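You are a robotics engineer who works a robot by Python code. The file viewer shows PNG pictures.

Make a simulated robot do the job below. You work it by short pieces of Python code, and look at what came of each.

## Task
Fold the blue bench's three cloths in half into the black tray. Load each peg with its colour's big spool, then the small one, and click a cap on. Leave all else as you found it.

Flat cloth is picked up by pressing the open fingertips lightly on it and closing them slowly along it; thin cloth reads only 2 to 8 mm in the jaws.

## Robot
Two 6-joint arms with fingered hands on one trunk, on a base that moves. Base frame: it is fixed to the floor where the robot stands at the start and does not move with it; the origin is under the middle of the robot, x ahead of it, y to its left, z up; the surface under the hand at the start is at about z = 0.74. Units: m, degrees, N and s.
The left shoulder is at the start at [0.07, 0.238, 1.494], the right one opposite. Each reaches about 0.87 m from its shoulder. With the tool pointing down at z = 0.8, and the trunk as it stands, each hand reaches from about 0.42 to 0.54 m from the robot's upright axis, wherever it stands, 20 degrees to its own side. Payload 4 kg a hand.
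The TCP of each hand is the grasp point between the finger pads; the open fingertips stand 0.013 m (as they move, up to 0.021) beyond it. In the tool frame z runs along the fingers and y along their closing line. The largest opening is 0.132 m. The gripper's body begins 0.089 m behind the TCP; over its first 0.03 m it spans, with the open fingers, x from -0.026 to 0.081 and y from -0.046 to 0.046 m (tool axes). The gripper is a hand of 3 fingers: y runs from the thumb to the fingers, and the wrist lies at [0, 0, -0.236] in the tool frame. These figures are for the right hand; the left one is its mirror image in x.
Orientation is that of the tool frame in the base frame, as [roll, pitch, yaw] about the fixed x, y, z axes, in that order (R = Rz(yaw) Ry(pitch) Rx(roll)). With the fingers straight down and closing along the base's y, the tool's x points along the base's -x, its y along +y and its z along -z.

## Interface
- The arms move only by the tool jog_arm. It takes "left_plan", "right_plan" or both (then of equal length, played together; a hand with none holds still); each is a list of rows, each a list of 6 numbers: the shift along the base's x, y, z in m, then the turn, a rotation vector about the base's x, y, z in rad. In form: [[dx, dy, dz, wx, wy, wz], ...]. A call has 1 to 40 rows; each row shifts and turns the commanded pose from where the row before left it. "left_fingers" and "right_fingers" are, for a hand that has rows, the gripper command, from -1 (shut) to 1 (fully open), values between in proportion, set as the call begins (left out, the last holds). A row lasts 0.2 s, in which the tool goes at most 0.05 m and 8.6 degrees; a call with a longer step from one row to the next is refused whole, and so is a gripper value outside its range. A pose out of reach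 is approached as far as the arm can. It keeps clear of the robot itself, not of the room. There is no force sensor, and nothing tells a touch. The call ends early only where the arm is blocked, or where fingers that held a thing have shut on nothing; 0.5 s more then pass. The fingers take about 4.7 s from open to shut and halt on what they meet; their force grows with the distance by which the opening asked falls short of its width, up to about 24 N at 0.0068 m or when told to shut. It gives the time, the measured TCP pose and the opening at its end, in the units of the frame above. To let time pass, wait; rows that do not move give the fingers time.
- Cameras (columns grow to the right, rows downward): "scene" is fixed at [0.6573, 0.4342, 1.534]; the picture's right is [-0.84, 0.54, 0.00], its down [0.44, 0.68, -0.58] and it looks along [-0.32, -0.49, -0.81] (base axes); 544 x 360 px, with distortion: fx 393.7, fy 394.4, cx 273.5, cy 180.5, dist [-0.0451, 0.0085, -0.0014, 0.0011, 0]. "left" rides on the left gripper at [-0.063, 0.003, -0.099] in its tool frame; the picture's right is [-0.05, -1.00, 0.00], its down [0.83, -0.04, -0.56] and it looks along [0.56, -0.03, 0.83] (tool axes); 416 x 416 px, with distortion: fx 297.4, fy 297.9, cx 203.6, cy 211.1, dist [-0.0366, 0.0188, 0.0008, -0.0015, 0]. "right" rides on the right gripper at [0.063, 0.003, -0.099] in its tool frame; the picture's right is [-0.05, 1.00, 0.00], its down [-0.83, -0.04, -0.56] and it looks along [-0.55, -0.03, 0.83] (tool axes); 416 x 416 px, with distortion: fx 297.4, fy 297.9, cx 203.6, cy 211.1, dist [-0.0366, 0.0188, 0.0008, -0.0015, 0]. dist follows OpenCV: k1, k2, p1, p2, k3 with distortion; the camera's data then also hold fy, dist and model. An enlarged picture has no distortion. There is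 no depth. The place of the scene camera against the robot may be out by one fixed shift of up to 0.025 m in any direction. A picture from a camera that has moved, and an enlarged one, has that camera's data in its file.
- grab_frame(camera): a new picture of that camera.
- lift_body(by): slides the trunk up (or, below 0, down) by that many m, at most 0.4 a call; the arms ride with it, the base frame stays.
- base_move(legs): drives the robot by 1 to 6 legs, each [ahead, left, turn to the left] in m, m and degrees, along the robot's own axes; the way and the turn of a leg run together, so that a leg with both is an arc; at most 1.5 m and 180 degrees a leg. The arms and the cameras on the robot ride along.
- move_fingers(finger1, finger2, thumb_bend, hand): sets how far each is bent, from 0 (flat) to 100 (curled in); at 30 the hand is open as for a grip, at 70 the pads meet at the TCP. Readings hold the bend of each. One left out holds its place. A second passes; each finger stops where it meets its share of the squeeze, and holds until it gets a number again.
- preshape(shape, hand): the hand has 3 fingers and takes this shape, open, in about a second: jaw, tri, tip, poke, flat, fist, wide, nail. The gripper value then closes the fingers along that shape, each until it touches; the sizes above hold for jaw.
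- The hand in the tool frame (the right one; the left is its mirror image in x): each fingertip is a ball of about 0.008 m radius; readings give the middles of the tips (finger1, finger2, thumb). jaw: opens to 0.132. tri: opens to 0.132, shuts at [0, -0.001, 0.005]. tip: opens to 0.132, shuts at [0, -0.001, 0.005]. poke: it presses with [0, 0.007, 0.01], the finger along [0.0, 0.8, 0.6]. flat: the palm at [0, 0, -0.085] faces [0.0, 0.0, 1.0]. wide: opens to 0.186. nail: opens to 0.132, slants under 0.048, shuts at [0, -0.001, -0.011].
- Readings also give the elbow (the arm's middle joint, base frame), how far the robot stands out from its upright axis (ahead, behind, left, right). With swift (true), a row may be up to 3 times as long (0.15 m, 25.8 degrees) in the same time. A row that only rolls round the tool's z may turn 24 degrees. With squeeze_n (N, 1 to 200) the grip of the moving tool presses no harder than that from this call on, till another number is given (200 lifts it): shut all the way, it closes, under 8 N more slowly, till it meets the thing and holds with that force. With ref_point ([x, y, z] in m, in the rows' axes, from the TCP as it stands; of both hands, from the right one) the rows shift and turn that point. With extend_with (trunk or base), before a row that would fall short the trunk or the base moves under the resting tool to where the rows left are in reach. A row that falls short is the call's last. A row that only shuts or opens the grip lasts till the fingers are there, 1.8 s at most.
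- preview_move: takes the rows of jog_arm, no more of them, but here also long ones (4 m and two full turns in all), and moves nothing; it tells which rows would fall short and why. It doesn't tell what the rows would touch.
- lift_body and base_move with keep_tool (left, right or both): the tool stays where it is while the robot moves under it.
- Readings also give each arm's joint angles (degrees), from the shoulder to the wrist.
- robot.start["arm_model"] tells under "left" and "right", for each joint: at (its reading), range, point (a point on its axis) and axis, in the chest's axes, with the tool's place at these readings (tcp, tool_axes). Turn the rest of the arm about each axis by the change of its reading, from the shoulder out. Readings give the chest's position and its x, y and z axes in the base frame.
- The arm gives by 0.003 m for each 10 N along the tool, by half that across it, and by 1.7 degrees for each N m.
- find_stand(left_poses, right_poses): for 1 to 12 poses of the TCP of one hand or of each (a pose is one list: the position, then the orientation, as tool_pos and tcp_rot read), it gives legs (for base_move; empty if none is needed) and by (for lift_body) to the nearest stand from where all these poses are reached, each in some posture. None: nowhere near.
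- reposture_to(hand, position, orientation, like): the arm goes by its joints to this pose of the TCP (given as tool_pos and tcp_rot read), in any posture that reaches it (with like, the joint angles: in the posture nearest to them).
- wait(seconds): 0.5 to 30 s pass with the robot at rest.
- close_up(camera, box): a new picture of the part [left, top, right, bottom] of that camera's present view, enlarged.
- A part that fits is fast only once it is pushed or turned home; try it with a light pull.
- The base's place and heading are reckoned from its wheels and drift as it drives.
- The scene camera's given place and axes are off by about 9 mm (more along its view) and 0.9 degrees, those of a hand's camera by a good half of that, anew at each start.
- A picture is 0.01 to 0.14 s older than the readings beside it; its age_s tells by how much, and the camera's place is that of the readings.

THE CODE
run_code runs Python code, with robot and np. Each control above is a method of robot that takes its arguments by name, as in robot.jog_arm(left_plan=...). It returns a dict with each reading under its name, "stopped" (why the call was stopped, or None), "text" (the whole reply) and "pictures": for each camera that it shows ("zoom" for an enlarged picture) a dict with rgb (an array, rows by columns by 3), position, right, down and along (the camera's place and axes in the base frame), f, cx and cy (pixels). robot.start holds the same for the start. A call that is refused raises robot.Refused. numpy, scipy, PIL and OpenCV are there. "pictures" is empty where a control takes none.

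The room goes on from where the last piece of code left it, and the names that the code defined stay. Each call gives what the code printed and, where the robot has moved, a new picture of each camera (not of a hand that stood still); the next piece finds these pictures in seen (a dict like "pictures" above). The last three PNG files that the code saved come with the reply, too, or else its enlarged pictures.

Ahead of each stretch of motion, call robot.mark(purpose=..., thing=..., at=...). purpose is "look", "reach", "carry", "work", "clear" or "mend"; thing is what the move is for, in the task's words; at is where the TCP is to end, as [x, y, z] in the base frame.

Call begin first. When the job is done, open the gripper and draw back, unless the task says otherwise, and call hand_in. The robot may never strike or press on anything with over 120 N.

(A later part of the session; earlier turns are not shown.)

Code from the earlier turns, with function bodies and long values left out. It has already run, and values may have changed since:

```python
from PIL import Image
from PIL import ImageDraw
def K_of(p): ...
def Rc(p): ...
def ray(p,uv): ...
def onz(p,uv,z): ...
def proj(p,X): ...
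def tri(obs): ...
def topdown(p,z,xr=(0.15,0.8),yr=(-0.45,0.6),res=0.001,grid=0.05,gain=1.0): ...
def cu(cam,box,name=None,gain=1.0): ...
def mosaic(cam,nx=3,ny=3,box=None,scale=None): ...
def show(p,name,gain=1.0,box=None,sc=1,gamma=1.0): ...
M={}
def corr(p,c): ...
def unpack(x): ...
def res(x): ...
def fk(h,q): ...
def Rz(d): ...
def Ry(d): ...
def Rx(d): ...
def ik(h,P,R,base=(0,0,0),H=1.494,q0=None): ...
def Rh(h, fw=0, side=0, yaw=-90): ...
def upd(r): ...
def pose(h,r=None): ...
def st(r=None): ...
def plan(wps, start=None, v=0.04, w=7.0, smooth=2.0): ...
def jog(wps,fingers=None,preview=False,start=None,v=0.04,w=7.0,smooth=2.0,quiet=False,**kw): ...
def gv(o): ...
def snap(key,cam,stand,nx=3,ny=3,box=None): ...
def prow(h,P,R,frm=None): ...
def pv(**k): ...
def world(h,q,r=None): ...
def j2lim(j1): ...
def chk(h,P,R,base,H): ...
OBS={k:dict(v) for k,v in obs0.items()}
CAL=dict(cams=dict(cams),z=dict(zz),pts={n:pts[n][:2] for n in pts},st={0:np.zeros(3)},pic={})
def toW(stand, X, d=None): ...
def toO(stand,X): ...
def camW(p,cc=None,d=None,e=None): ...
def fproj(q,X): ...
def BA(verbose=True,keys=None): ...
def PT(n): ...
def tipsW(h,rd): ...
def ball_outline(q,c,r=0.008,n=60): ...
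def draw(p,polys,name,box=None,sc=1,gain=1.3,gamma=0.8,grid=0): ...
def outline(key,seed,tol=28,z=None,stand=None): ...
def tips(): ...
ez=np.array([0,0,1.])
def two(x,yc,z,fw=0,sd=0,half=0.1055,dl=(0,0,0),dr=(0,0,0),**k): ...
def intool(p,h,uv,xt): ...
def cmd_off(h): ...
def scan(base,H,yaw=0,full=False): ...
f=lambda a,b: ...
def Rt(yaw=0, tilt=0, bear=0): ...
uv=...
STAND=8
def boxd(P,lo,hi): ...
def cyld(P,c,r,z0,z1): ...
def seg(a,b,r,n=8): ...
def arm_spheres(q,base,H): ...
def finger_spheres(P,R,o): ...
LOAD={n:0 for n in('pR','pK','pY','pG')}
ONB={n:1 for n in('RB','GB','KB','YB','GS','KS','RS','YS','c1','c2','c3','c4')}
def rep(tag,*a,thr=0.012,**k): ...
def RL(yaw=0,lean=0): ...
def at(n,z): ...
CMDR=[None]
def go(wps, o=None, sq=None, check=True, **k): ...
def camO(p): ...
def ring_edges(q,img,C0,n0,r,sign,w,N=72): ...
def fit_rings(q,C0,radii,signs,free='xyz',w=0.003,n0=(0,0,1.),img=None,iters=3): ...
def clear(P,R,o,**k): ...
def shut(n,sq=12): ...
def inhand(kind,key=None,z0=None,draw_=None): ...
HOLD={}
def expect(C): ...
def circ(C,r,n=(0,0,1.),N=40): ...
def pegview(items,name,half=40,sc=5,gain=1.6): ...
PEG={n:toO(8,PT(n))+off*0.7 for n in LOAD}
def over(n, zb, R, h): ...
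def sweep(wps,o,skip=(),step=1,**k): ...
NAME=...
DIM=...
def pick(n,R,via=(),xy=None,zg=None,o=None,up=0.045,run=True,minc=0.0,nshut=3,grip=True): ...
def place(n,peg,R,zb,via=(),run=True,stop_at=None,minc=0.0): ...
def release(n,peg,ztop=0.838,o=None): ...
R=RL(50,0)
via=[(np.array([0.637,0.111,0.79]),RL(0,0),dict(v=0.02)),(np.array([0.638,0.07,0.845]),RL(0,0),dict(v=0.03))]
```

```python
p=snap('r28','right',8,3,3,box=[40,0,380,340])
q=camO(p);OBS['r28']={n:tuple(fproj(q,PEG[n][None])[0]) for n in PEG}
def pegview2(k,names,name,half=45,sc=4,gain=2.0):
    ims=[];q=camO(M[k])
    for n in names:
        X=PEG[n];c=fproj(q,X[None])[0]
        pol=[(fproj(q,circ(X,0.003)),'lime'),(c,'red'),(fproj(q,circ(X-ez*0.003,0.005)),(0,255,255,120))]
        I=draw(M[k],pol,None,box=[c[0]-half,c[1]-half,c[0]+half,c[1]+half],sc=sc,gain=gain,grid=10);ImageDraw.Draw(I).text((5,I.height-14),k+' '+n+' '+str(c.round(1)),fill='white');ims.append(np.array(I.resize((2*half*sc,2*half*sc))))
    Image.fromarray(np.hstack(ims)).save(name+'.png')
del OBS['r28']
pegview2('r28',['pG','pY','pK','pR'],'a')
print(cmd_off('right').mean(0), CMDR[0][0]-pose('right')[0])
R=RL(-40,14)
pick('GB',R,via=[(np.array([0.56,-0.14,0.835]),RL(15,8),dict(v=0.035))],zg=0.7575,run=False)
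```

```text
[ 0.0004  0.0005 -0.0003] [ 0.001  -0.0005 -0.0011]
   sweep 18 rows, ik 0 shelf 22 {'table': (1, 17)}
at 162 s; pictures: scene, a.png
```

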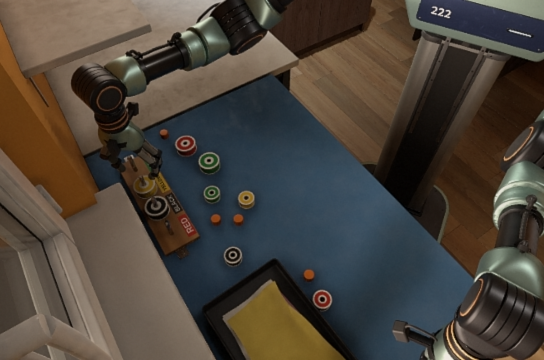

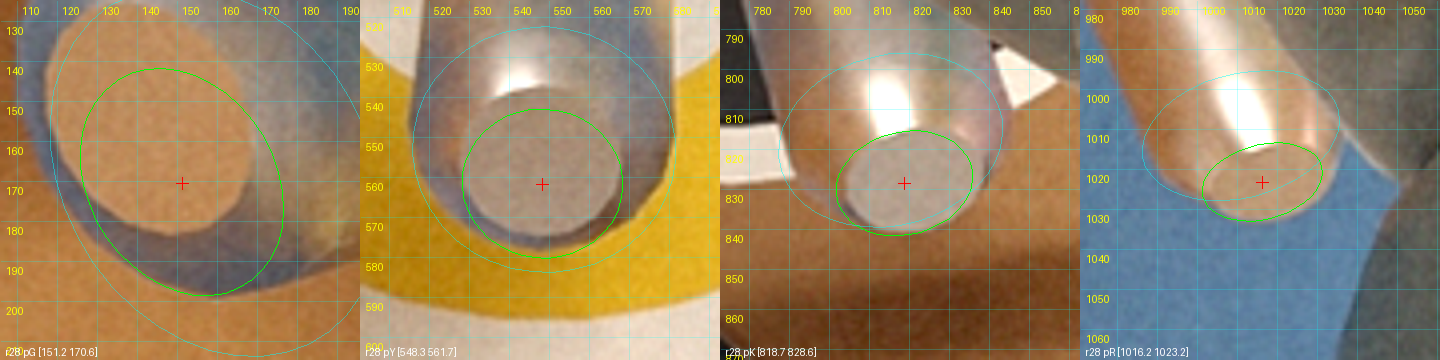

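```python
import inspect
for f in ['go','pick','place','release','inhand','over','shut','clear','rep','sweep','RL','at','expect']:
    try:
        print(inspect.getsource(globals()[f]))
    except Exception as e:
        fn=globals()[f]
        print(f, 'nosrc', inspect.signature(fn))
print(PEG, LOAD, ONB, DIM, HOLD, STAND)
```

```text
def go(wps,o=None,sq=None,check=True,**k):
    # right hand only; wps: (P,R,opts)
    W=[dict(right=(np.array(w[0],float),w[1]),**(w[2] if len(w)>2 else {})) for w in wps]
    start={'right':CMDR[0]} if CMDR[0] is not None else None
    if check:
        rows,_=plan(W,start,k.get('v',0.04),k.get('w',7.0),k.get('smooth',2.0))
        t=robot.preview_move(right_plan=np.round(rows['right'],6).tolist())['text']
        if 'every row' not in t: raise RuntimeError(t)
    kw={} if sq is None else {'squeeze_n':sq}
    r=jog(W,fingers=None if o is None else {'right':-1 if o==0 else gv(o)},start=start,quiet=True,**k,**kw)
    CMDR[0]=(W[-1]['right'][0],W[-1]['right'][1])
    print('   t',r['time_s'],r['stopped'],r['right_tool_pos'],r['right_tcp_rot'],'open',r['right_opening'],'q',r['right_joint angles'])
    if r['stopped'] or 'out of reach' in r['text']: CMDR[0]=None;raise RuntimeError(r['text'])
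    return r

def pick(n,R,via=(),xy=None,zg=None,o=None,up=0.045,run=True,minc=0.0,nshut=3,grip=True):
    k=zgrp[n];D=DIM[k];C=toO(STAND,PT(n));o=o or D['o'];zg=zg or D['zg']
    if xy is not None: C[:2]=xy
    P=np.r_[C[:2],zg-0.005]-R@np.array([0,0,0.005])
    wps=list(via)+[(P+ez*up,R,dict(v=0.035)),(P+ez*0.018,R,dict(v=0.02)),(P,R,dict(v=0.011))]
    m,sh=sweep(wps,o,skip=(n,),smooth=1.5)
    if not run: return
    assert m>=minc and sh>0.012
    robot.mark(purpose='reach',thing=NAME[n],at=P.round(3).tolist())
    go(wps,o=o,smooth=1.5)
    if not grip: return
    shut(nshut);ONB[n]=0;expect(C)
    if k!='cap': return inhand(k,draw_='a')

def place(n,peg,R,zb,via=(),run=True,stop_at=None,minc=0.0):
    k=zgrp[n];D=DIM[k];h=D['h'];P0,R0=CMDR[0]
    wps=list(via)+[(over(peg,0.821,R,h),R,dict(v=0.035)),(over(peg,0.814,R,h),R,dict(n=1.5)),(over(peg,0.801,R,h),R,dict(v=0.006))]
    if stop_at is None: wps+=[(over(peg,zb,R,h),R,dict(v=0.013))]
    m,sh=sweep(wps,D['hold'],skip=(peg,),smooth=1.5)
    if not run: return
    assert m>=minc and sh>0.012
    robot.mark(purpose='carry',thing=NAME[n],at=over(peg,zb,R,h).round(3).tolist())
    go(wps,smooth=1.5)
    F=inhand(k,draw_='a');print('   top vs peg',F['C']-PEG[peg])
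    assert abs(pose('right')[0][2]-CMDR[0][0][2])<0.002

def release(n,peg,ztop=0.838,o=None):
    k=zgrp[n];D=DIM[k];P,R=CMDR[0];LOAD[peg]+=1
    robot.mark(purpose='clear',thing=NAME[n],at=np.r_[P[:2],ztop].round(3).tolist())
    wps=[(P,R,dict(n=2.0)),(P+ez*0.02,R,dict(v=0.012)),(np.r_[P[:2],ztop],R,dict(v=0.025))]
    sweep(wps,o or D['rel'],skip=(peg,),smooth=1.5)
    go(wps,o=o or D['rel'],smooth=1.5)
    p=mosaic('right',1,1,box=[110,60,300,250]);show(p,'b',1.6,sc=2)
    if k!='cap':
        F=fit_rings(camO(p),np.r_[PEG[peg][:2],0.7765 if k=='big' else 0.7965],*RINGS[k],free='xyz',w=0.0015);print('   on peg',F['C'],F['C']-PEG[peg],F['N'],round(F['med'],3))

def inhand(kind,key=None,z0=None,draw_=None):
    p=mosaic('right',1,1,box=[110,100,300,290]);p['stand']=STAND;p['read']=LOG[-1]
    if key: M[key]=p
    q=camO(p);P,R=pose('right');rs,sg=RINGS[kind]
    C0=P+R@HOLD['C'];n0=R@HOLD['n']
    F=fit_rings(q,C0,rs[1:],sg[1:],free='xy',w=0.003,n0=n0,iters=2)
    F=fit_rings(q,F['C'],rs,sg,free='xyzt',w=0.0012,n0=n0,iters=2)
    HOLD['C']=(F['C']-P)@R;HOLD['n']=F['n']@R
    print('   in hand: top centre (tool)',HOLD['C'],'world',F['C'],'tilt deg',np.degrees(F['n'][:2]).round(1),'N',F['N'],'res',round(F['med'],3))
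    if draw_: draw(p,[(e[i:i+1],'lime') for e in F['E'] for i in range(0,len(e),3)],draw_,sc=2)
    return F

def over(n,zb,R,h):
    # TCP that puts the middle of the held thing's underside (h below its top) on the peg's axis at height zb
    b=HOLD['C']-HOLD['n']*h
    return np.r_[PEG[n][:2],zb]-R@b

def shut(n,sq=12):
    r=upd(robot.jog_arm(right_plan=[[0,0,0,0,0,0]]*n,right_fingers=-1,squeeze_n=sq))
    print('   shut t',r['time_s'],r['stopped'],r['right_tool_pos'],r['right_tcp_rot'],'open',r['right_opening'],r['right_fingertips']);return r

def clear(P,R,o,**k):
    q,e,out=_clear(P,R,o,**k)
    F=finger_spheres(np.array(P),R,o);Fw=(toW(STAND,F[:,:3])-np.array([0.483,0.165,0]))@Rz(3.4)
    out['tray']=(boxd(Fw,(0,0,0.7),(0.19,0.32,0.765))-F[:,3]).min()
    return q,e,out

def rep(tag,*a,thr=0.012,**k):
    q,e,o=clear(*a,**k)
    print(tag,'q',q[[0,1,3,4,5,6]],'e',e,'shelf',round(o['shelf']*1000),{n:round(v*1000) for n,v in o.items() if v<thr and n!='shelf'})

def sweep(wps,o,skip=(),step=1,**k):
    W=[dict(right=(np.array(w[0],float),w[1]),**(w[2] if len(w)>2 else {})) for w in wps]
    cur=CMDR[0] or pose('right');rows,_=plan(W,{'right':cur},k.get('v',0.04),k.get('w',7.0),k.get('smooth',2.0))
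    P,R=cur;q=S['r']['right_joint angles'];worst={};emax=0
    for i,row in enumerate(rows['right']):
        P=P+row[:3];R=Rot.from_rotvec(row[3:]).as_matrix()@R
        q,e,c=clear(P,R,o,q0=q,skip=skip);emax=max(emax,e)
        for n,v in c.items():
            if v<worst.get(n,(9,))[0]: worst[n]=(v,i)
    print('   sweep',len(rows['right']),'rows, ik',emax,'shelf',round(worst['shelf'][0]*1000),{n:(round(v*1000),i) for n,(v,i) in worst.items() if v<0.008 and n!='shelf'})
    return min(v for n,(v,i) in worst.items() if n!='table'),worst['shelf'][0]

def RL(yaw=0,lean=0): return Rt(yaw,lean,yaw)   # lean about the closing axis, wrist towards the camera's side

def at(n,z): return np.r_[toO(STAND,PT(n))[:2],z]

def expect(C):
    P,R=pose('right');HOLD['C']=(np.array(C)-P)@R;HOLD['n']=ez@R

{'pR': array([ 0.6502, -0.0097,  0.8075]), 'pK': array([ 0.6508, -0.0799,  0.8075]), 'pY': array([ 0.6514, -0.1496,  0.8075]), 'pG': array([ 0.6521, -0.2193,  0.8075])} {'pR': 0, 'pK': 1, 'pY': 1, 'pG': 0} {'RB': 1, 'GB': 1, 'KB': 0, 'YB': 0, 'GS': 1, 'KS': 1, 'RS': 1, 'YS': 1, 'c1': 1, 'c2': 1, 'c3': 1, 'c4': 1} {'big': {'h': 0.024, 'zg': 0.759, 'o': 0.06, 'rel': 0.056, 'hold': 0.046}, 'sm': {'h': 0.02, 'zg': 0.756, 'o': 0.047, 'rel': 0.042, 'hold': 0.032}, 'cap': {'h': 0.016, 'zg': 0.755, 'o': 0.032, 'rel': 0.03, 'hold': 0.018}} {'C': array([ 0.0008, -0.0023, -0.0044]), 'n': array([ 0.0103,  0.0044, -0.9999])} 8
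at 162 s; pictures: none, as the robot has not moved
```

```python
p=M['r28'];q=camO(p)
print(p['rgb'].shape,q['position'],p['f'])
for n in PEG: print(n,fproj(q,PEG[n]))
show(p,'a',1.4,gamma=0.8)
uv=fproj(q,PEG['pG']);uv=np.array(uv).reshape(-1)
draw(p,[(uv,'red')],'b',box=[uv[0]-80,uv[1]-80,uv[0]+80,uv[1]+80],sc=5,grid=20)
for n,uv in dict(pG=(143,156),pY=(547.5,556),pK=(820,828),pR=(1018,1023)).items(): print(n,onz(q,uv,0.8075),onz(q,uv,0.8075)-PEG[n])
show(seen['scene'],'c',1.3,sc=2)
```

```text
(1186, 1190, 3) [ 0.6076 -0.1925  0.9452] 995.4
Traceback (most recent call last):
  File "code101", line 3, in <module>
    for n in PEG: print(n,fproj(q,PEG[n]))
                          ~~~~~^^^^^^^^^^
  File "code20", line 30, in fproj
    return c[:,:2]/c[:,2:]*q['f']+np.array([q['cx'],q['cy']])
           ~^^^^^^
IndexError: too many indices for array: array is 1-dimensional, but 2 were indexed
at 162 s; pictures: none, as the robot has not moved
```

```python
for n in PEG: print(n,fproj(q,PEG[n][None]))
show(p,'a',1.4,gamma=0.8)
uv=fproj(q,PEG['pG'][None])[0]
draw(p,[(uv,'red')],'b',box=[uv[0]-80,uv[1]-80,uv[0]+80,uv[1]+80],sc=5,grid=20)
for n,uv in dict(pG=(143,156),pY=(547.5,556),pK=(820,828),pR=(1018,1023)).items(): print(n,onz(q,uv,0.8075),onz(q,uv,0.8075)-PEG[n])
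s=mosaic('scene',3,2);show(s,'c',1.3,sc=0.8)
```

```text
pR [[1016.188  1023.2132]]
pK [[818.7258 828.6069]]
pY [[548.2866 561.737 ]]
pG [[151.225  170.5599]]
pG [ 0.6515 -0.2208  0.8075] [-0.0006 -0.0016  0.    ]
pY [ 0.6509 -0.1504  0.8075] [-0.0005 -0.0008  0.    ]
pK [ 0.6506 -0.0799  0.8075] [-0.0002  0.      0.    ]
pR [ 0.6499 -0.0095  0.8075] [-0.0003  0.0002  0.    ]
at 162 s; pictures: a.png, b.png, c.png
```

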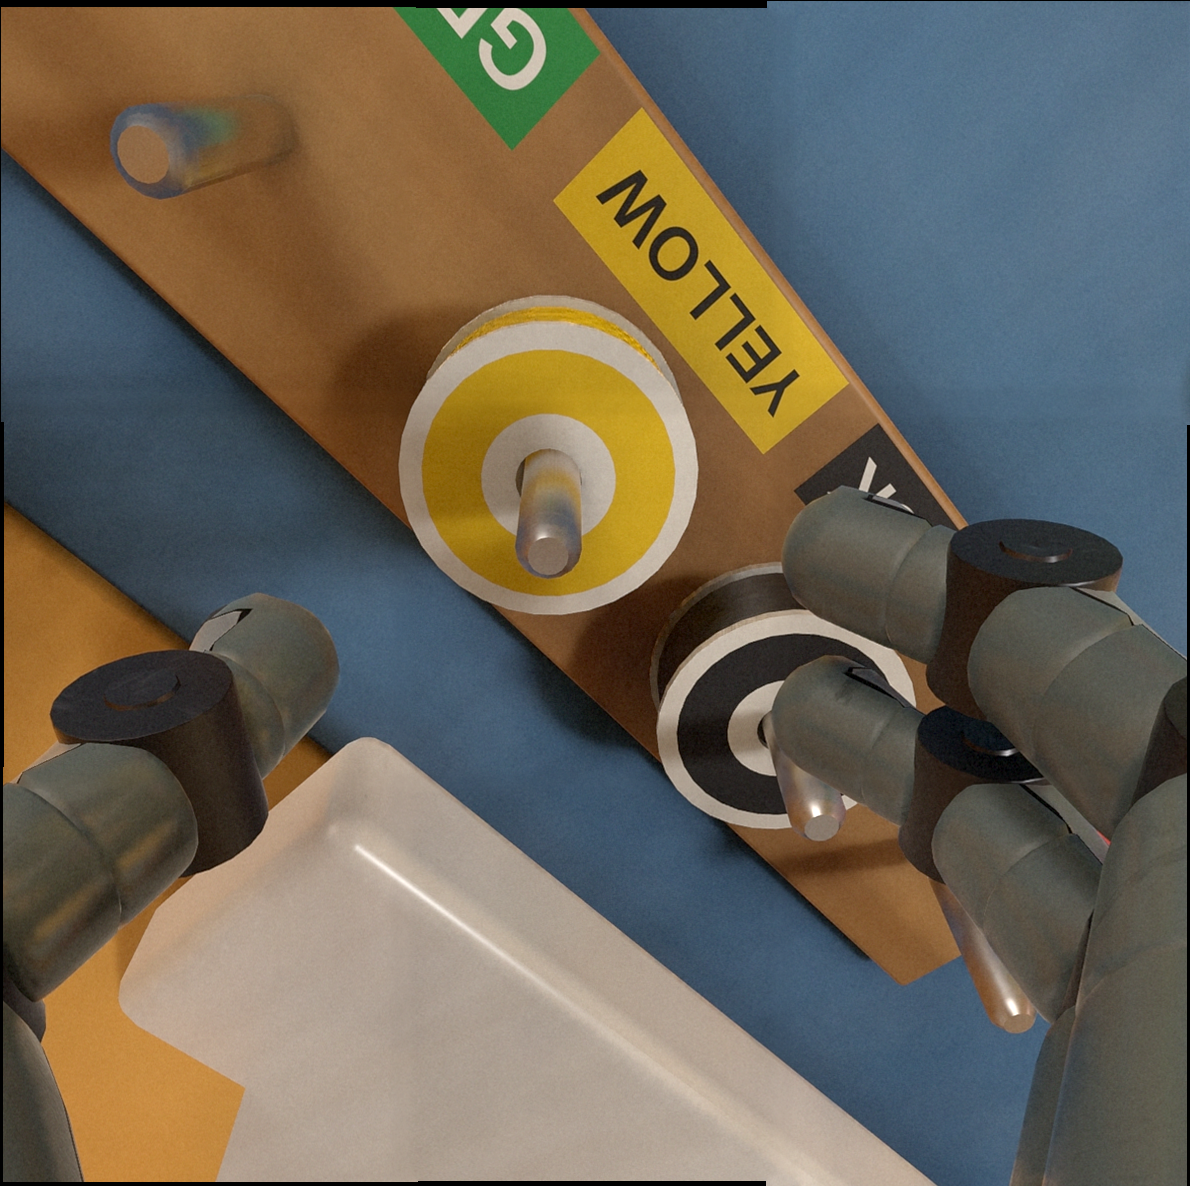

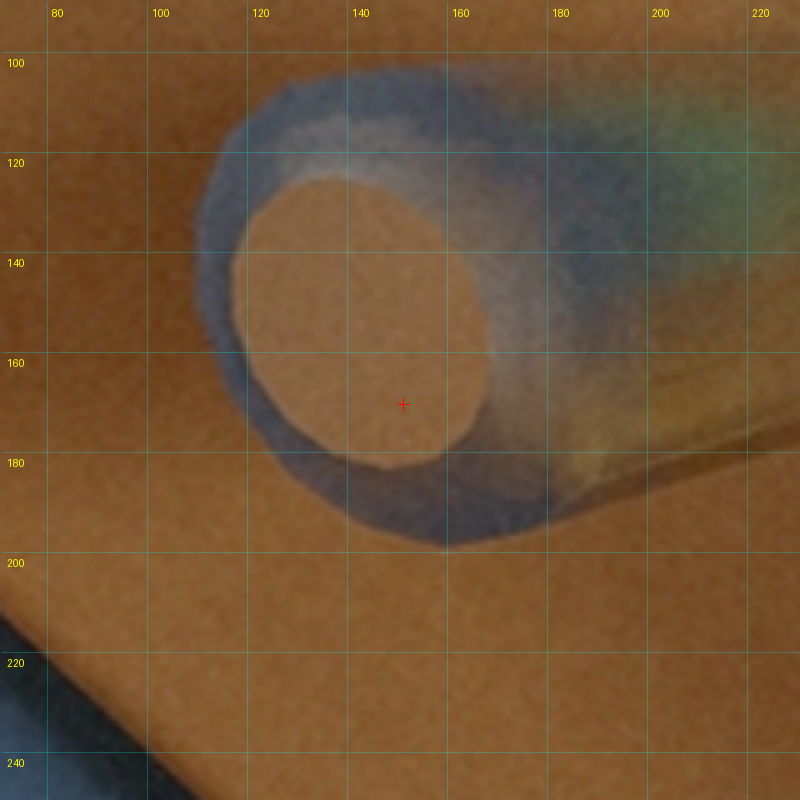

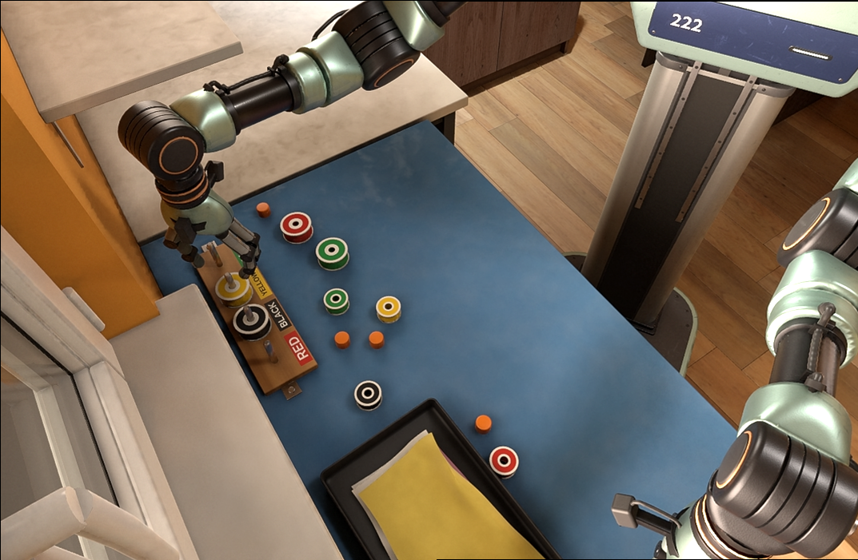

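```python
PEG0={k:v.copy() for k,v in PEG.items()}
PEG['pG']=np.array([0.6515,-0.2208,0.8075]);PEG['pY']=np.array([0.6510,-0.1504,0.8075]);PEG['pK']=np.array([0.6506,-0.0799,0.8075]);PEG['pR']=np.array([0.6500,-0.0095,0.8075])
for n in ['GB','RB','GS','YS','KS','RS','c1','c2','c3','c4']: print(n,toO(STAND,PT(n)))
print(CMDR[0][0],pose('right')[0])
pick('GB',RL(-40,14),via=[((0.56,-0.14,0.835),RL(15,8),dict(v=0.035))],zg=0.7575,run=False)
for y in(-30,-40,-50,-60,-75,-90):
    R=RL(y,14);C=toO(STAND,PT('GB'));P=np.r_[C[:2],0.7575-0.005]-R@np.array([0,0,0.005])
    rep(f'GB {y}',P,R,0.06,skip=('GB',))
for y in(-60,-70,-80,-90,-100):
    R=RL(y,14);P=np.r_[PEG['pG'][:2],0.775]
    rep(f'pG {y}',P,R,0.056,skip=('pG',));rep(f'pG hi {y}',P+ez*0.065,R,0.056,skip=('pG',))
```

```text
GB [ 0.4866 -0.1372  0.7642]
RB [ 0.5118 -0.2207  0.7642]
GS [ 0.5248 -0.0519  0.76  ]
YS [0.4637 0.0053 0.76  ]
KS [0.5618 0.1137 0.76  ]
RS [0.4594 0.2957 0.76  ]
c1 [ 0.5412 -0.2929  0.756 ]
c2 [0.5499 0.0121 0.756 ]
c3 [0.5064 0.0406 0.756 ]
c4 [0.4501 0.2372 0.756 ]
[ 0.6506 -0.1485  0.838 ] [ 0.6496 -0.148   0.8391]
   sweep 18 rows, ik 0 shelf 22 {'table': (1, 17)}
GB -30 q [-17.1  47.1 108.   31.1 -81.8 -15.2] e 0.0 shelf 117 {'table': 1}
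GB -40 q [-14.6  44.5 107.   28.8 -86.   -7.2] e 0.0 shelf 122 {'table': 1, 'GS': 11}
GB -50 q [-12.1  42.2 105.6  27.  -89.9   0.7] e 0.0 shelf 126 {'table': 1}
GB -60 q [ -9.7  40.3 104.   25.8 -93.4   8.7] e 0.0 shelf 129 {'table': 1}
GB -75 q [ -6.3  38.2 101.2  24.9 -97.8  20.9] e 0.0 shelf 132 {'table': 1}
GB -90 q [  -3.2   37.1   98.    25.4 -101.2   33.5] e 0.0 shelf 131 {'table': 1}
pG -60 q [ 20.5  41.9  61.1  25.3 -84.  -17.7] e 0.0 shelf 39 {'rack': 6}
pG hi -60 q [ 20.   47.2  70.6  30.3 -92.9 -15.1] e 0.0 shelf 11 {}
pG -70 q [ 23.5  40.5  57.8  22.7 -85.9  -9.3] e 0.0 shelf 43 {'rack': 6}
pG hi -70 q [ 22.9  45.5  67.7  27.4 -95.2  -7.1] e 0.0 shelf 16 {}
pG -80 q [ 26.7  39.4  54.   20.5 -87.3  -1.1] e 0.0 shelf 44 {'rack': 6}
pG hi -80 q [ 26.   44.1  64.3  24.9 -97.1   0.9] e 0.0 shelf 20 {}
pG -90 q [ 30.2  38.4  49.4  18.6 -88.3   6.9] e 0.0 shelf 45 {'rack': 6}
pG hi -90 q [ 29.1  42.8  60.6  22.7 -98.7   8.7] e 0.0 shelf 25 {}
pG -100 q [ 33.9  37.6  44.1  16.9 -88.9  14.8] e 0.0 shelf 45 {'rack': 6}
pG hi -100 q [ 32.2  41.8  56.4  21.  -99.8  16.6] e 0.0 shelf 28 {}
at 162 s; pictures: none, as the robot has not moved
```

```python
F=pick('GB',RL(-40,14),via=[((0.56,-0.14,0.835),RL(15,8),dict(v=0.035))],zg=0.7578)
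```

```text
sweep 18 rows, ik 0 shelf 22 {'table': (1, 17)}
   18 rows; right err mm [-1.3  0.5  0.6] deg [ 0.05  0.22 -0.02]
   t 166.1 None [0.4844, -0.1359, 0.7583] [-179.9, 13.8, 140.0] open 0.0592 q [-13.5, 43.6, 0.0, 107.2, 28.3, -87.3, -7.4]
   shut t 167.7 None [0.4844, -0.1359, 0.7583] [-180.0, 13.8, 139.9] open 0.0441 [[0.0117, 0.0294, 0.005], [-0.0127, 0.0299, 0.0053], [-0.0008, -0.0312, 0.0041]]
   in hand: top centre (tool) [-0.0033  0.0018 -0.0058] world [ 0.4869 -0.1357  0.7647] tilt deg [0.5 0.3] N [72, 72, 71, 61] res 0.046
at 168 s; pictures: scene, right, a.png
```

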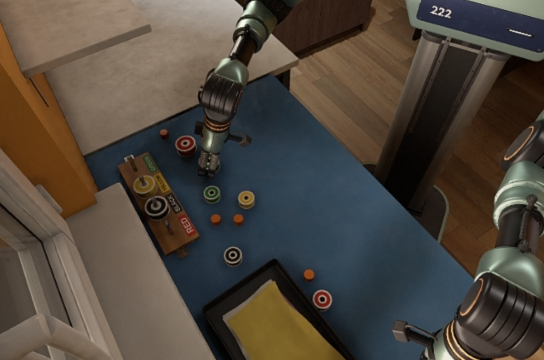

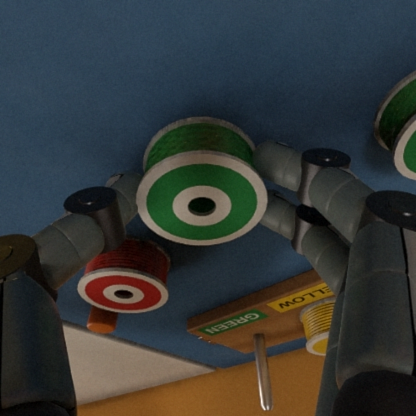

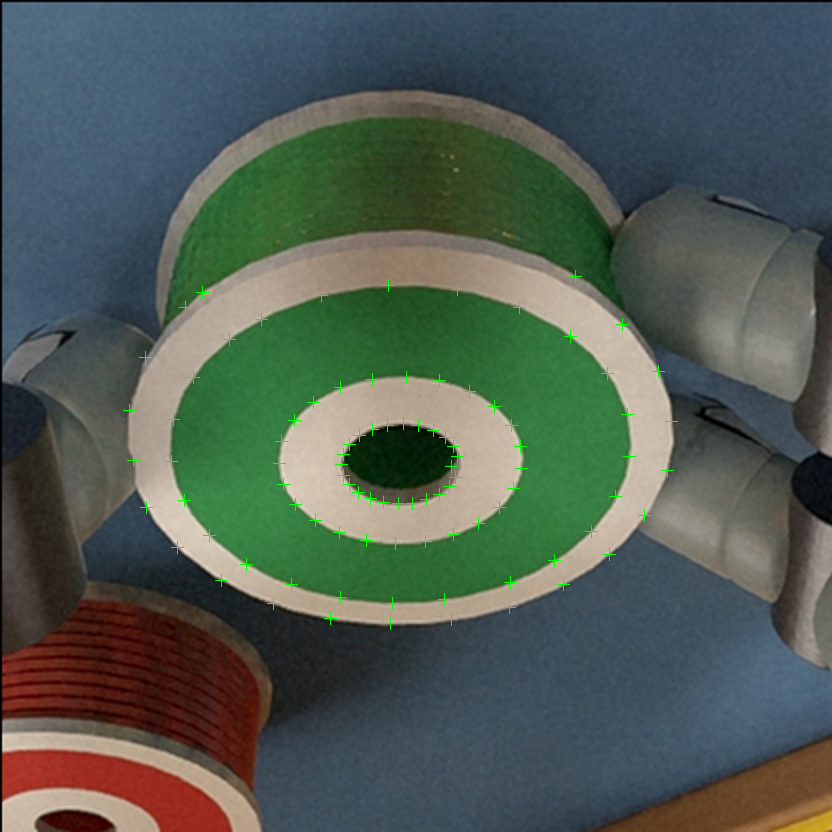

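```python
p=snap('r29','right',STAND,3,3,None);q=camO(p)
uv=fproj(q,PEG['pG'][None])[0];print(uv)
draw(p,[(uv,'red'),(fproj(q,np.array([PEG['pG'],PEG['pG']-ez*0.0555])),'red')],'b',box=[uv[0]-150,uv[1]-250,uv[0]+150,uv[1]+50],sc=3,grid=20)
uv=fproj(q,toO(STAND,PT('RB'))[None])[0]
draw(p,[(uv,'cyan'),(fproj(q,toO(STAND,PT('c1'))[None]),'cyan')],'a',box=[uv[0]-180,uv[1]-180,uv[0]+180,uv[1]+180],sc=2.5,grid=20)
P0,R0=CMDR[0]
via=[(P0+ez*0.03,R0,dict(v=0.02)),((0.57,-0.175,0.832),RL(-65,14),dict(v=0.035))]
place('GB','pG',RL(-90,14),0.757,via=via,run=False)
print(over('pG',0.821,RL(-90,14),0.024))
```

```text
[ 760.2731 1167.1647]
   sweep 18 rows, ik 0 shelf 26 {'table': (8, 0), 'rack': (6, 17)}
[ 0.65   -0.219   0.8386]
at 168 s; pictures: b.png, a.png
```

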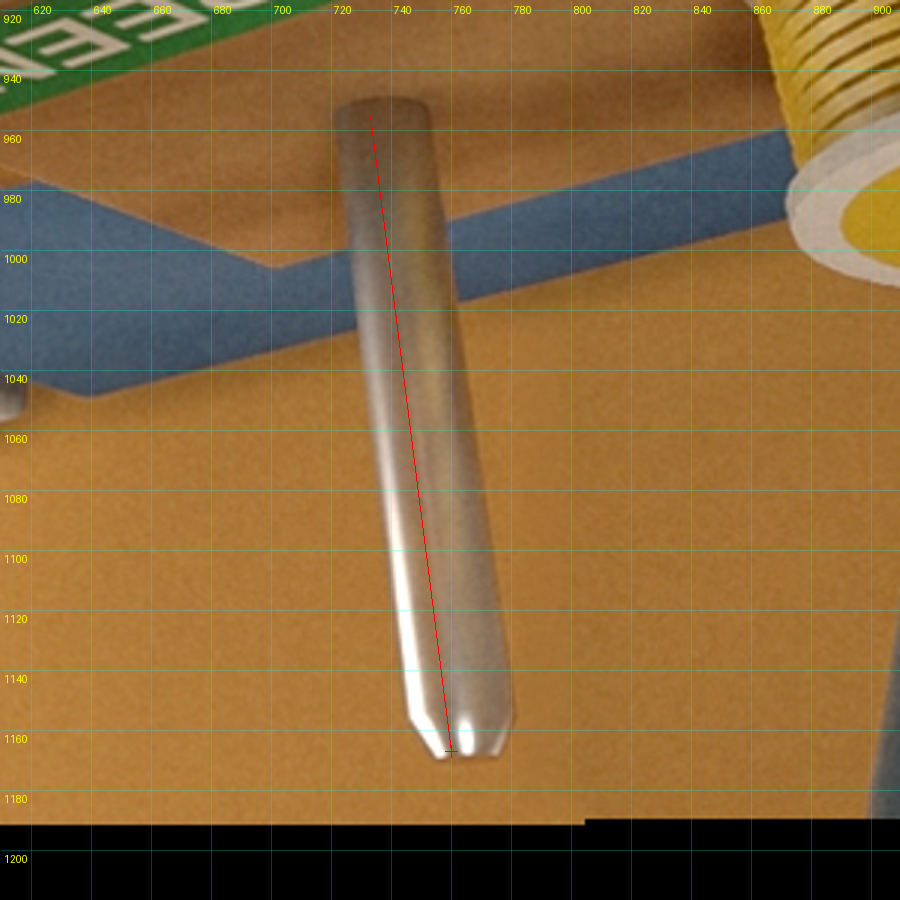

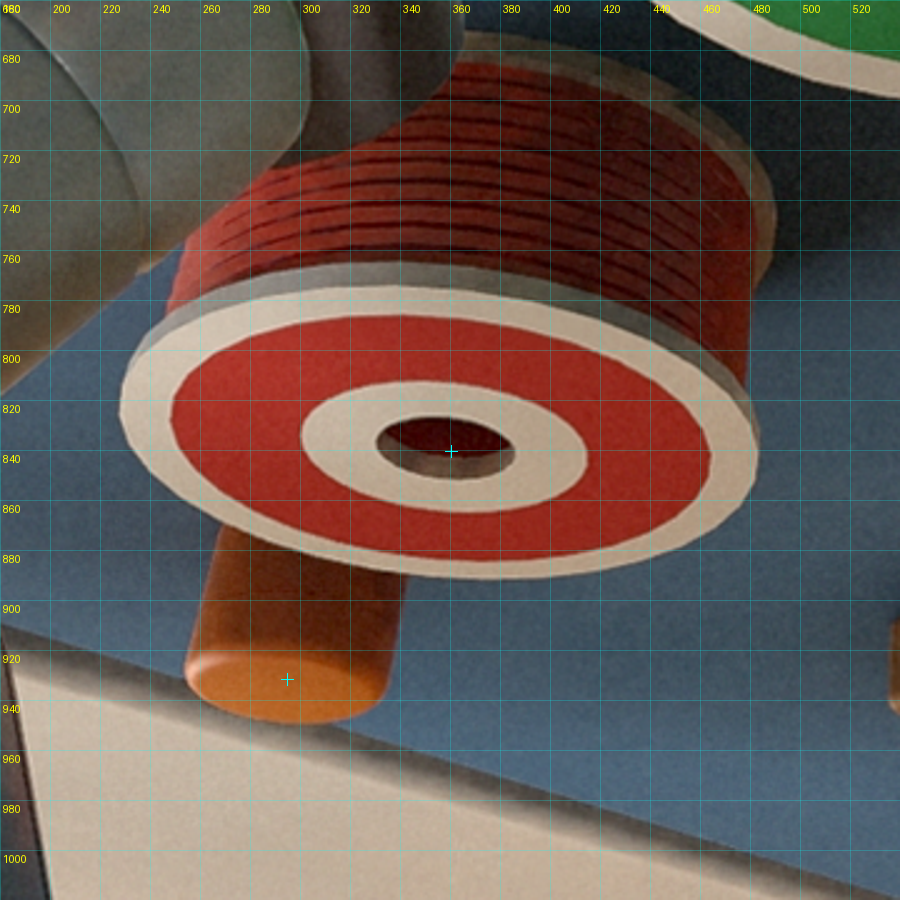

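```python
import copy
CAL_bak=copy.deepcopy(CAL)
OBS['r28']={'pG':(142.5,154),'pY':(547.5,556),'pK':(820,828),'pR':(1018,1023)}
OBS['r29']={'pG':(765.5,1168),'RB':(358,839),'c1':(294,934)}
print(M['r28'].get('stand'))
BA()
for n in PEG: print(n,toO(STAND,PT(n)),toO(STAND,PT(n))-PEG[n])
print(CAL['cams'],CAL_bak['cams'])
for k in ['r25','r27','r28','r29']:
    q=camW(M[k]);print(k,{n:(fproj(q,PT(n)[None])[0]-np.array(uv)).round(1).tolist() for n,uv in OBS[k].items()})
```

```text
8
rms 0.57
scene [-0.0057  0.0146 -0.0221 -0.0171  0.0036  0.0049] +- [0.0021 0.0021 0.0012 0.0021 0.0022 0.0016]
left [ 0.0029  0.0051  0.0058  0.0021  0.0061 -0.0169] +- [0.0007 0.0006 0.0007 0.0012 0.0016 0.0015]
right [ 0.0008  0.0036 -0.0049 -0.0019  0.0056 -0.0082] +- [0.0004 0.0005 0.0007 0.0008 0.0012 0.0011]
{'big': (np.float64(0.7641), np.float64(0.0008)), 'cap': (np.float64(0.7561), np.float64(0.0008)), 'cl': (np.float64(0.7423), np.float64(0.0008)), 'pg': (np.float64(0.8075), np.float64(0.0008)), 'rk': (np.float64(0.7502), np.float64(0.001)), 'sm': (np.float64(0.7599), np.float64(0.0008)), 't': (np.float64(0.7394), np.float64(0.0013))}
stand 1 [-0.0028  0.     -0.0006] +- [0.0006 0.001  0.0015]
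stand 2 [-0.0023 -0.0019 -0.0018] +- [0.0007 0.0011 0.0013]
stand 3 [-0.0039 -0.0019 -0.0019] +- [0.0009 0.0014 0.0019]
stand 4 [-0.0049 -0.0021 -0.0006] +- [0.001  0.0015 0.0021]
stand 5 [-0.004  -0.0023 -0.0016] +- [0.0011 0.0016 0.0022]
stand 6 [-0.0038 -0.0009 -0.005 ] +- [0.0009 0.0016 0.002 ]
stand 7 [-0.0026  0.0018 -0.0065] +- [0.0012 0.0019 0.0025]
stand 8 [-0.005   0.0012 -0.0023] +- [0.0005 0.0011 0.0016]
big res [('s2', 'rNL', [0.8, -2.6]), ('r13', 'pG', [0.2, 2.5]), ('r24', 'pR', [0.9, -2.8]), ('r25', 'c2', [1.8, -2.2])]
pR [ 0.6504 -0.01    0.8075] [ 0.0004 -0.0005  0.    ]
pK [ 0.651  -0.08    0.8075] [ 0.0004 -0.0001  0.    ]
pY [ 0.6513 -0.1498  0.8075] [0.0003 0.0006 0.    ]
pG [ 0.6518 -0.2201  0.8075] [0.0003 0.0007 0.    ]
{'scene': array([-0.0057,  0.0146, -0.0221, -0.0171,  0.0036,  0.0049]), 'left': array([ 0.0029,  0.0051,  0.0058,  0.0021,  0.0061, -0.0169]), 'right': array([ 0.0008,  0.0036, -0.0049, -0.0019,  0.0056, -0.0082])} {'scene': array([-0.0055,  0.0146, -0.022 , -0.017 ,  0.0037,  0.0043]), 'left': array([ 0.0028,  0.0054,  0.0058,  0.0021,  0.0063, -0.0173]), 'right': array([ 0.0009,  0.0035, -0.0053, -0.0017,  0.0062, -0.0089])}
r25 {'GS': [-0.6, -2.2], 'GB': [-1.1, -4.5], 'RB': [-2.5, -4.6], 'c2': [1.3, -6.8], 'pR': [-0.4, -3.5], 'pK': [-1.0, -3.6], 'pY': [-1.7, -3.4], 'pG': [-1.8, -2.8]}
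r27 {'pK': [1.9, 1.4], 'pR': [0.4, 0.4], 'pY': [0.6, 0.5]}
r28 {'pG': [4.0, 6.7], 'pY': [1.0, 3.1], 'pK': [-0.6, -0.2], 'pR': [-1.1, -0.5]}
r29 {'pG': [-1.0, -0.8], 'RB': [-0.1, 0.2], 'c1': [-0.6, -2.2]}
at 168 s; pictures: none, as the robot has not moved
```

```python
PEG['pG']=np.array([0.6517,-0.2203,0.8075]);PEG['pY']=np.array([0.6511,-0.1501,0.8075]);PEG['pK']=np.array([0.6508,-0.0799,0.8075]);PEG['pR']=np.array([0.6502,-0.0098,0.8075])
F=inhand('big')
place('GB','pG',RL(-90,14),0.757,via=via,stop_at=True)
```

```text
in hand: top centre (tool) [-0.0036  0.0016 -0.0055] world [ 0.4871 -0.1361  0.7645] tilt deg [0.4 0.3] N [72, 72, 71, 61] res 0.047
   sweep 14 rows, ik 0 shelf 27 {'table': (8, 0)}
   14 rows; right err mm [-1.   0.3 -0.2] deg [-0.   -0.19  0.05]
   t 170.9 None [0.6493, -0.2178, 0.8186] [179.8, 14.0, 90.0] open 0.0437 q [28.7, 41.1, 0.0, 59.2, 21.4, -96.4, 9.4]
   in hand: top centre (tool) [-0.0025  0.0018 -0.0057] world [ 0.6511 -0.2189  0.8247] tilt deg [0.4 0.1] N [60, 71, 65, 43] res 0.044
   top vs peg [-0.0006  0.0014  0.0172]
at 171 s; pictures: scene, right, a.png
```

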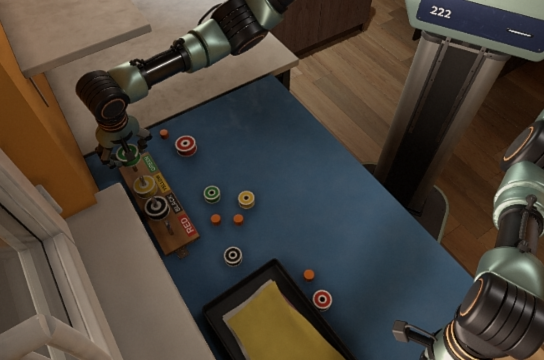

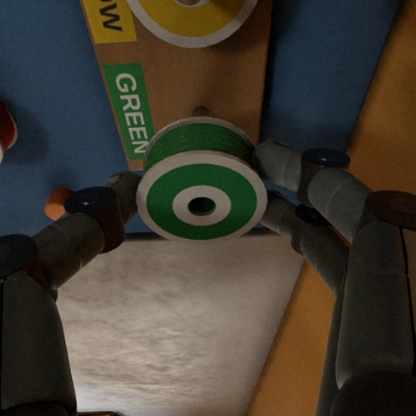

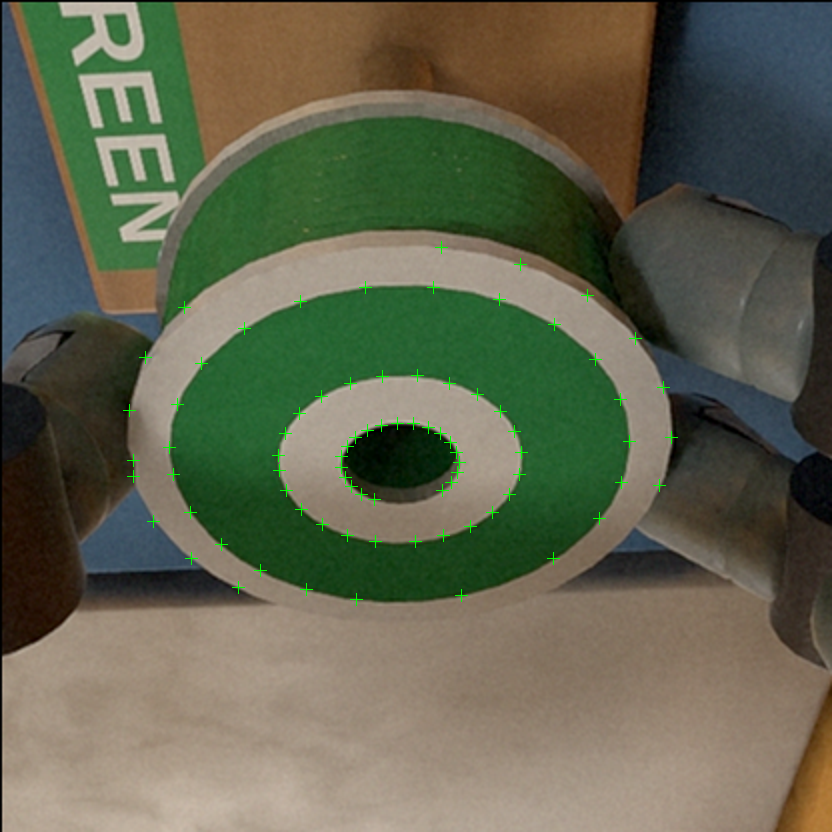

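```python
P,R=CMDR[0]
P1=P+np.array([0.0003,-0.0004,-0.0437])
robot.mark(purpose='carry',thing=NAME['GB'],at=P1.round(3).tolist())
go([(P1,R,dict(v=0.013))],smooth=1.5)
F=inhand('big',draw_='a');print('   top vs peg',F['C']-PEG['pG'])
assert abs(F['C'][2]-0.781)<0.002
release('GB','pG',ztop=0.836)
```

```text
5 rows; right err mm [-0.5  0.5 -0.2] deg [-0.   -0.19  0.05]
   t 172.4 None [0.6501, -0.218, 0.7749] [179.8, 14.0, 90.0] open 0.0437 q [29.9, 38.0, 0.0, 51.1, 18.4, -89.2, 8.0]
   in hand: top centre (tool) [-0.0027  0.0018 -0.0057] world [ 0.6519 -0.2192  0.7811] tilt deg [ 0.4 -0.1] N [36, 60, 60, 46] res 0.06
   top vs peg [ 0.0002  0.0011 -0.0264]
   sweep 7 rows, ik 0 shelf 27 {'rack': (6, 0)}
   7 rows; right err mm [-0.5  0.5  0.6] deg [-0.   -0.19  0.05]
   t 175.0 None [0.6501, -0.218, 0.8366] [179.8, 14.0, 90.0] open 0.0546 q [29.0, 42.2, 0.0, 61.4, 22.3, -98.9, 9.7]
   on peg [ 0.6516 -0.2196  0.7765] [-0.0001  0.0007 -0.031 ] [50, 60, 66, 62] 0.061
at 175 s; pictures: scene, right, a.png, b.png
```

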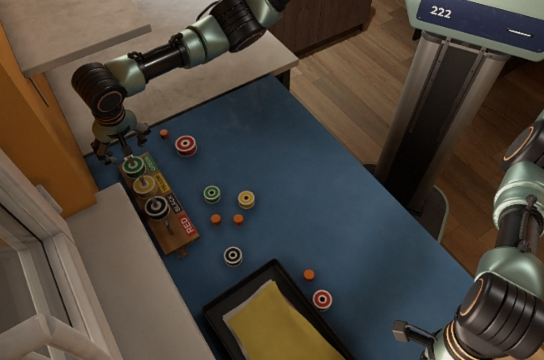

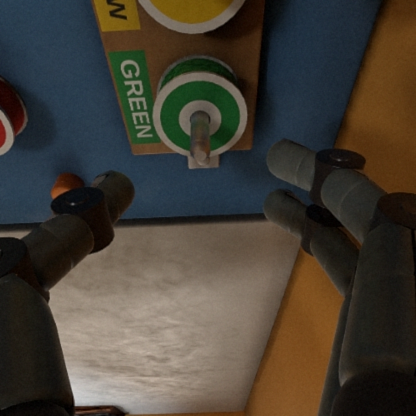

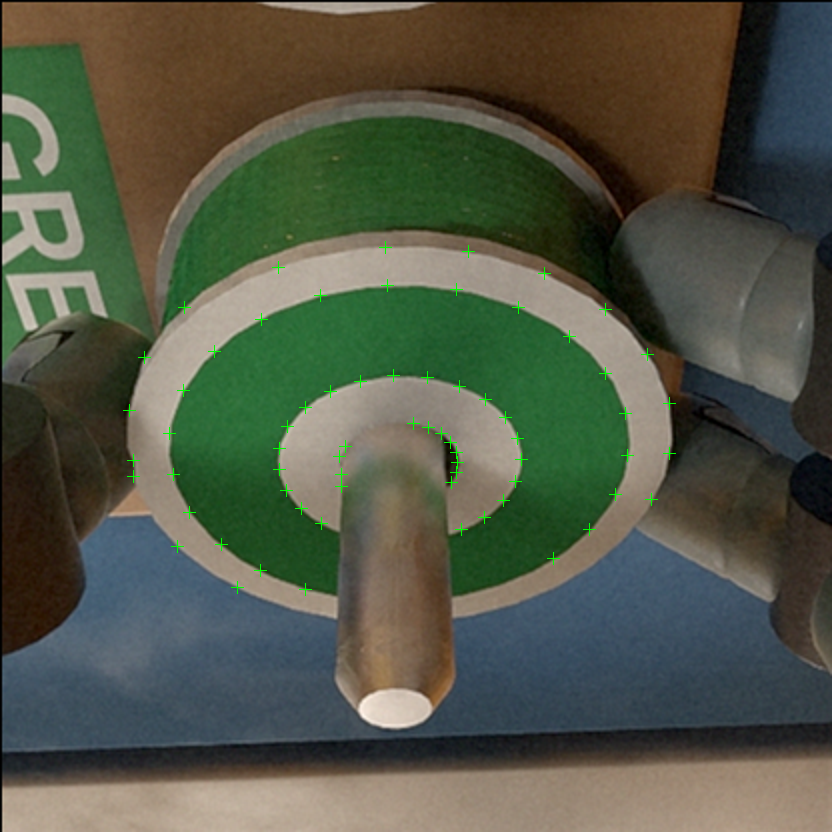

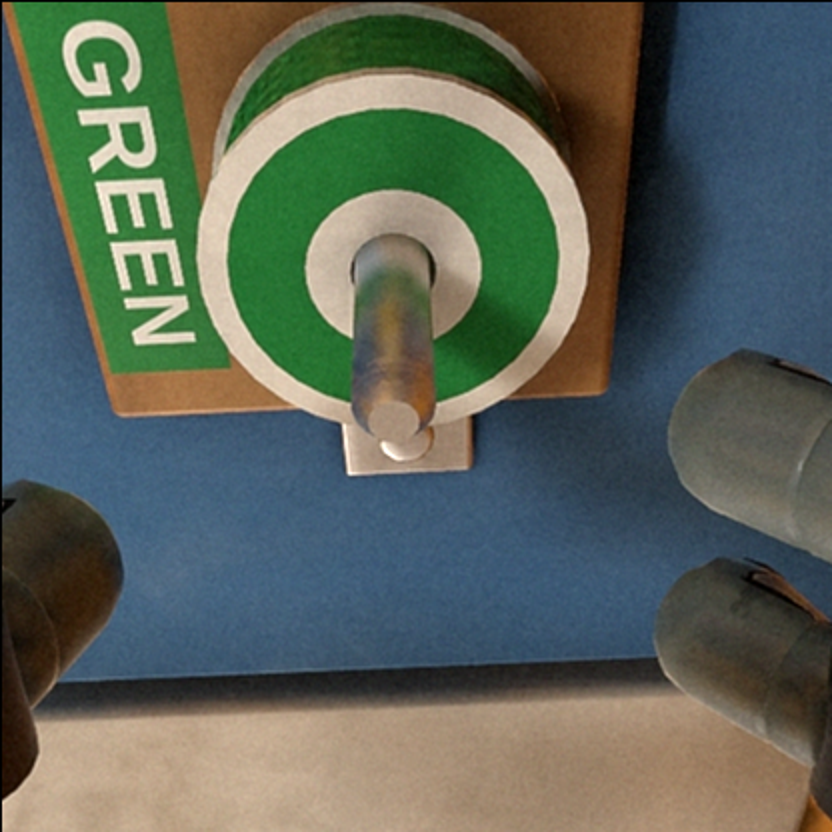

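```python
p=snap('r30','right',STAND,3,3,None)
C=toO(STAND,PT('RB'));print(C)
for y,l in((-90,14),(-80,12),(-70,12),(-60,12),(-50,12)):
    R=RL(y,l);P=np.r_[C[:2],0.7578-0.005]-R@np.array([0,0,0.005])
    rep(f'RB {y}',P,R,0.06,skip=('RB',));rep(f'   hi {y}',P+ez*0.06,R,0.06,skip=('RB',))
for y in(-50,-40,-35,-30,-25,-20,20,28,35):
    R=RL(y,12);P=np.r_[PEG['pR'][:2]-R@np.array([-0.003,0,-0.005])@np.eye(3)[:,:2],0.775]
    rep(f'pR {y}',P,R,0.056,skip=('pR',));rep(f'    hi {y}',P+ez*0.04,R,0.056,skip=('pR',))
```

```text
[ 0.5113 -0.221   0.7641]
RB -90 q [ -8.2  51.3  91.   39.2 -89.8  31.8] e 0.0 shelf 59 {'table': 1}
   hi -90 q [-11.7  63.3  98.8  51.  -91.2  38.8] e 0.0 shelf 30 {}
RB -80 q [-11.8  54.5  92.8  43.  -84.7  24. ] e 0.0 shelf 51 {'table': 2}
   hi -80 q [-17.2  69.2 100.6  56.1 -83.2  32.2] e 0.0 shelf 25 {}
RB -70 q [-14.4  56.3  94.6  43.6 -81.4  16.2] e 0.0 shelf 49 {'table': 2}
   hi -70 q [-21.5  73.4 102.4  57.9 -77.6  25.5] e 0.0 shelf 24 {}
RB -60 q [-17.2  58.4  96.1  44.7 -77.7   8.3] e 0.0 shelf 47 {'table': 2}
   hi -60 q [-27.5  79.9 103.9  61.  -69.5  19.9] e 0.0 shelf 21 {}
RB -50 q [-20.1  60.8  97.4  46.2 -73.5   0.5] e 0.0 shelf 45 {'table': 2}
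   hi -50 q [-36.2  90.  104.7  65.5 -58.1  15.9] e 2.6 shelf 21 {}
pR -50 q [ 32.3  18.3  61.2   4.1 -90.9 -19.1] e 0.0 shelf 186 {'sill': -12, 'rack': 7}
    hi -50 q [ 32.8  19.5  67.4   5.1 -97.6 -19.2] e 0.0 shelf 178 {'sill': -10}
pR -40 q [ 30.4  19.1  64.    5.9 -90.  -28.6] e 0.0 shelf 183 {'sill': -6, 'rack': 7}
    hi -40 q [ 30.9  20.4  70.    7.  -96.6 -28.6] e 0.0 shelf 173 {'sill': -5}
pR -35 q [ 29.5  19.6  65.2   7.  -89.4 -33.4] e 0.0 shelf 180 {'sill': -3, 'rack': 7, 'pK': 12}
    hi -35 q [ 30.1  20.9  71.2   8.1 -96.  -33.2] e 0.0 shelf 171 {'sill': -2}
pR -30 q [ 28.7  20.1  66.3   8.1 -88.9 -38.2] e 0.0 shelf 178 {'sill': 2, 'rack': 7, 'pK': 9}
    hi -30 q [ 29.3  21.4  72.2   9.4 -95.5 -37.9] e 0.0 shelf 168 {'sill': 1}
pR -25 q [ 27.9  20.6  67.3   9.4 -88.4 -43. ] e 0.0 shelf 175 {'sill': 6, 'rack': 7, 'pK': 6}
    hi -25 q [ 28.6  22.   73.1  10.7 -94.9 -42.6] e 0.0 shelf 165 {'sill': 5}
pR -20 q [ 27.2  21.1  68.1  10.7 -87.8 -47.9] e 0.0 shelf 173 {'sill': 10, 'rack': 7, 'pK': 4}
    hi -20 q [ 27.9  22.6  73.9  12.1 -94.3 -47.3] e 0.0 shelf 162 {'sill': 9}
pR 20 q [ 24.5  25.7  69.9  23.  -84.3 -88.4] e 0.0 shelf 147 {'rack': 7, 'pK': 0}
    hi 20 q [ 25.1  27.6  75.6  24.6 -90.4 -86.7] e 0.0 shelf 134 {}
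pR 28 q [ 24.6  26.5  69.2  25.4 -84.  -97. ] e 0.0 shelf 142 {'rack': 7, 'pK': 3}
    hi 28 q [ 25.2  28.4  74.9  27.1 -90.  -95. ] e 0.0 shelf 129 {}
pR 35 q [  24.9   27.    68.3   27.4  -83.8 -104.5] e 0.0 shelf 138 {'sill': 8, 'rack': 7, 'pK': 7}
    hi 35 q [  25.5   29.    74.1   29.1  -89.8 -102.3] e 0.0 shelf 124 {}
at 175 s; pictures: 644_zoom.png, 645_zoom.png, 646_zoom.png
```

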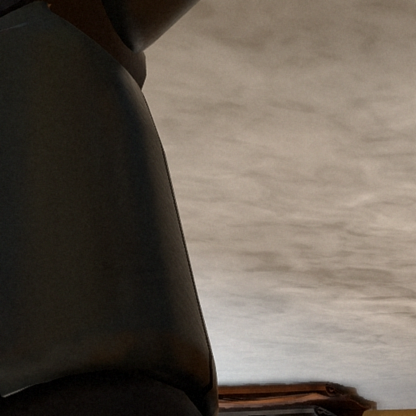

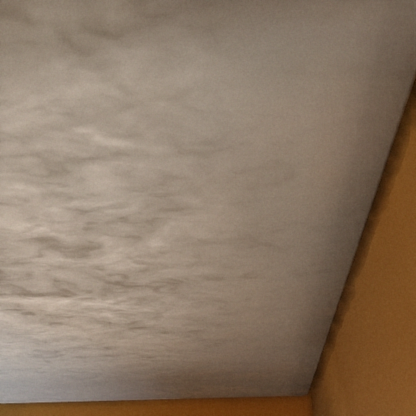

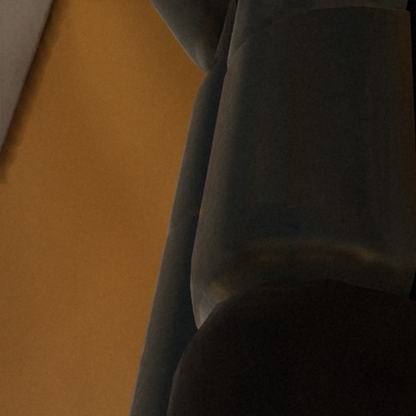

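```python
def box_lines(x0,y0,z0,z1,x1=0.75,y1=0.2):
    L=[[(x0,y0,z1),(x0,y1,z1)],[(x0,y0,z0),(x0,y1,z0)],[(x0,y0,z1),(x1,y0,z1)],[(x0,y0,z0),(x0,y0,z1)]]
    return [np.linspace(np.array(a),np.array(b),30) for a,b in L]
for k,nm in (('r28','a'),('r27','b')):
    q=camW(M[k]);pl=[]
    for l in box_lines(0.688,-0.143,0.80,0.831):
        d=(l-q['position'])@np.array(q['along']);l=l[d>0.03]
        if len(l)>1: pl.append((fproj(q,l),'red'))
    draw(M[k],pl,nm,sc=0.8)
```

```text
at 175 s; pictures: a.png, b.png
```

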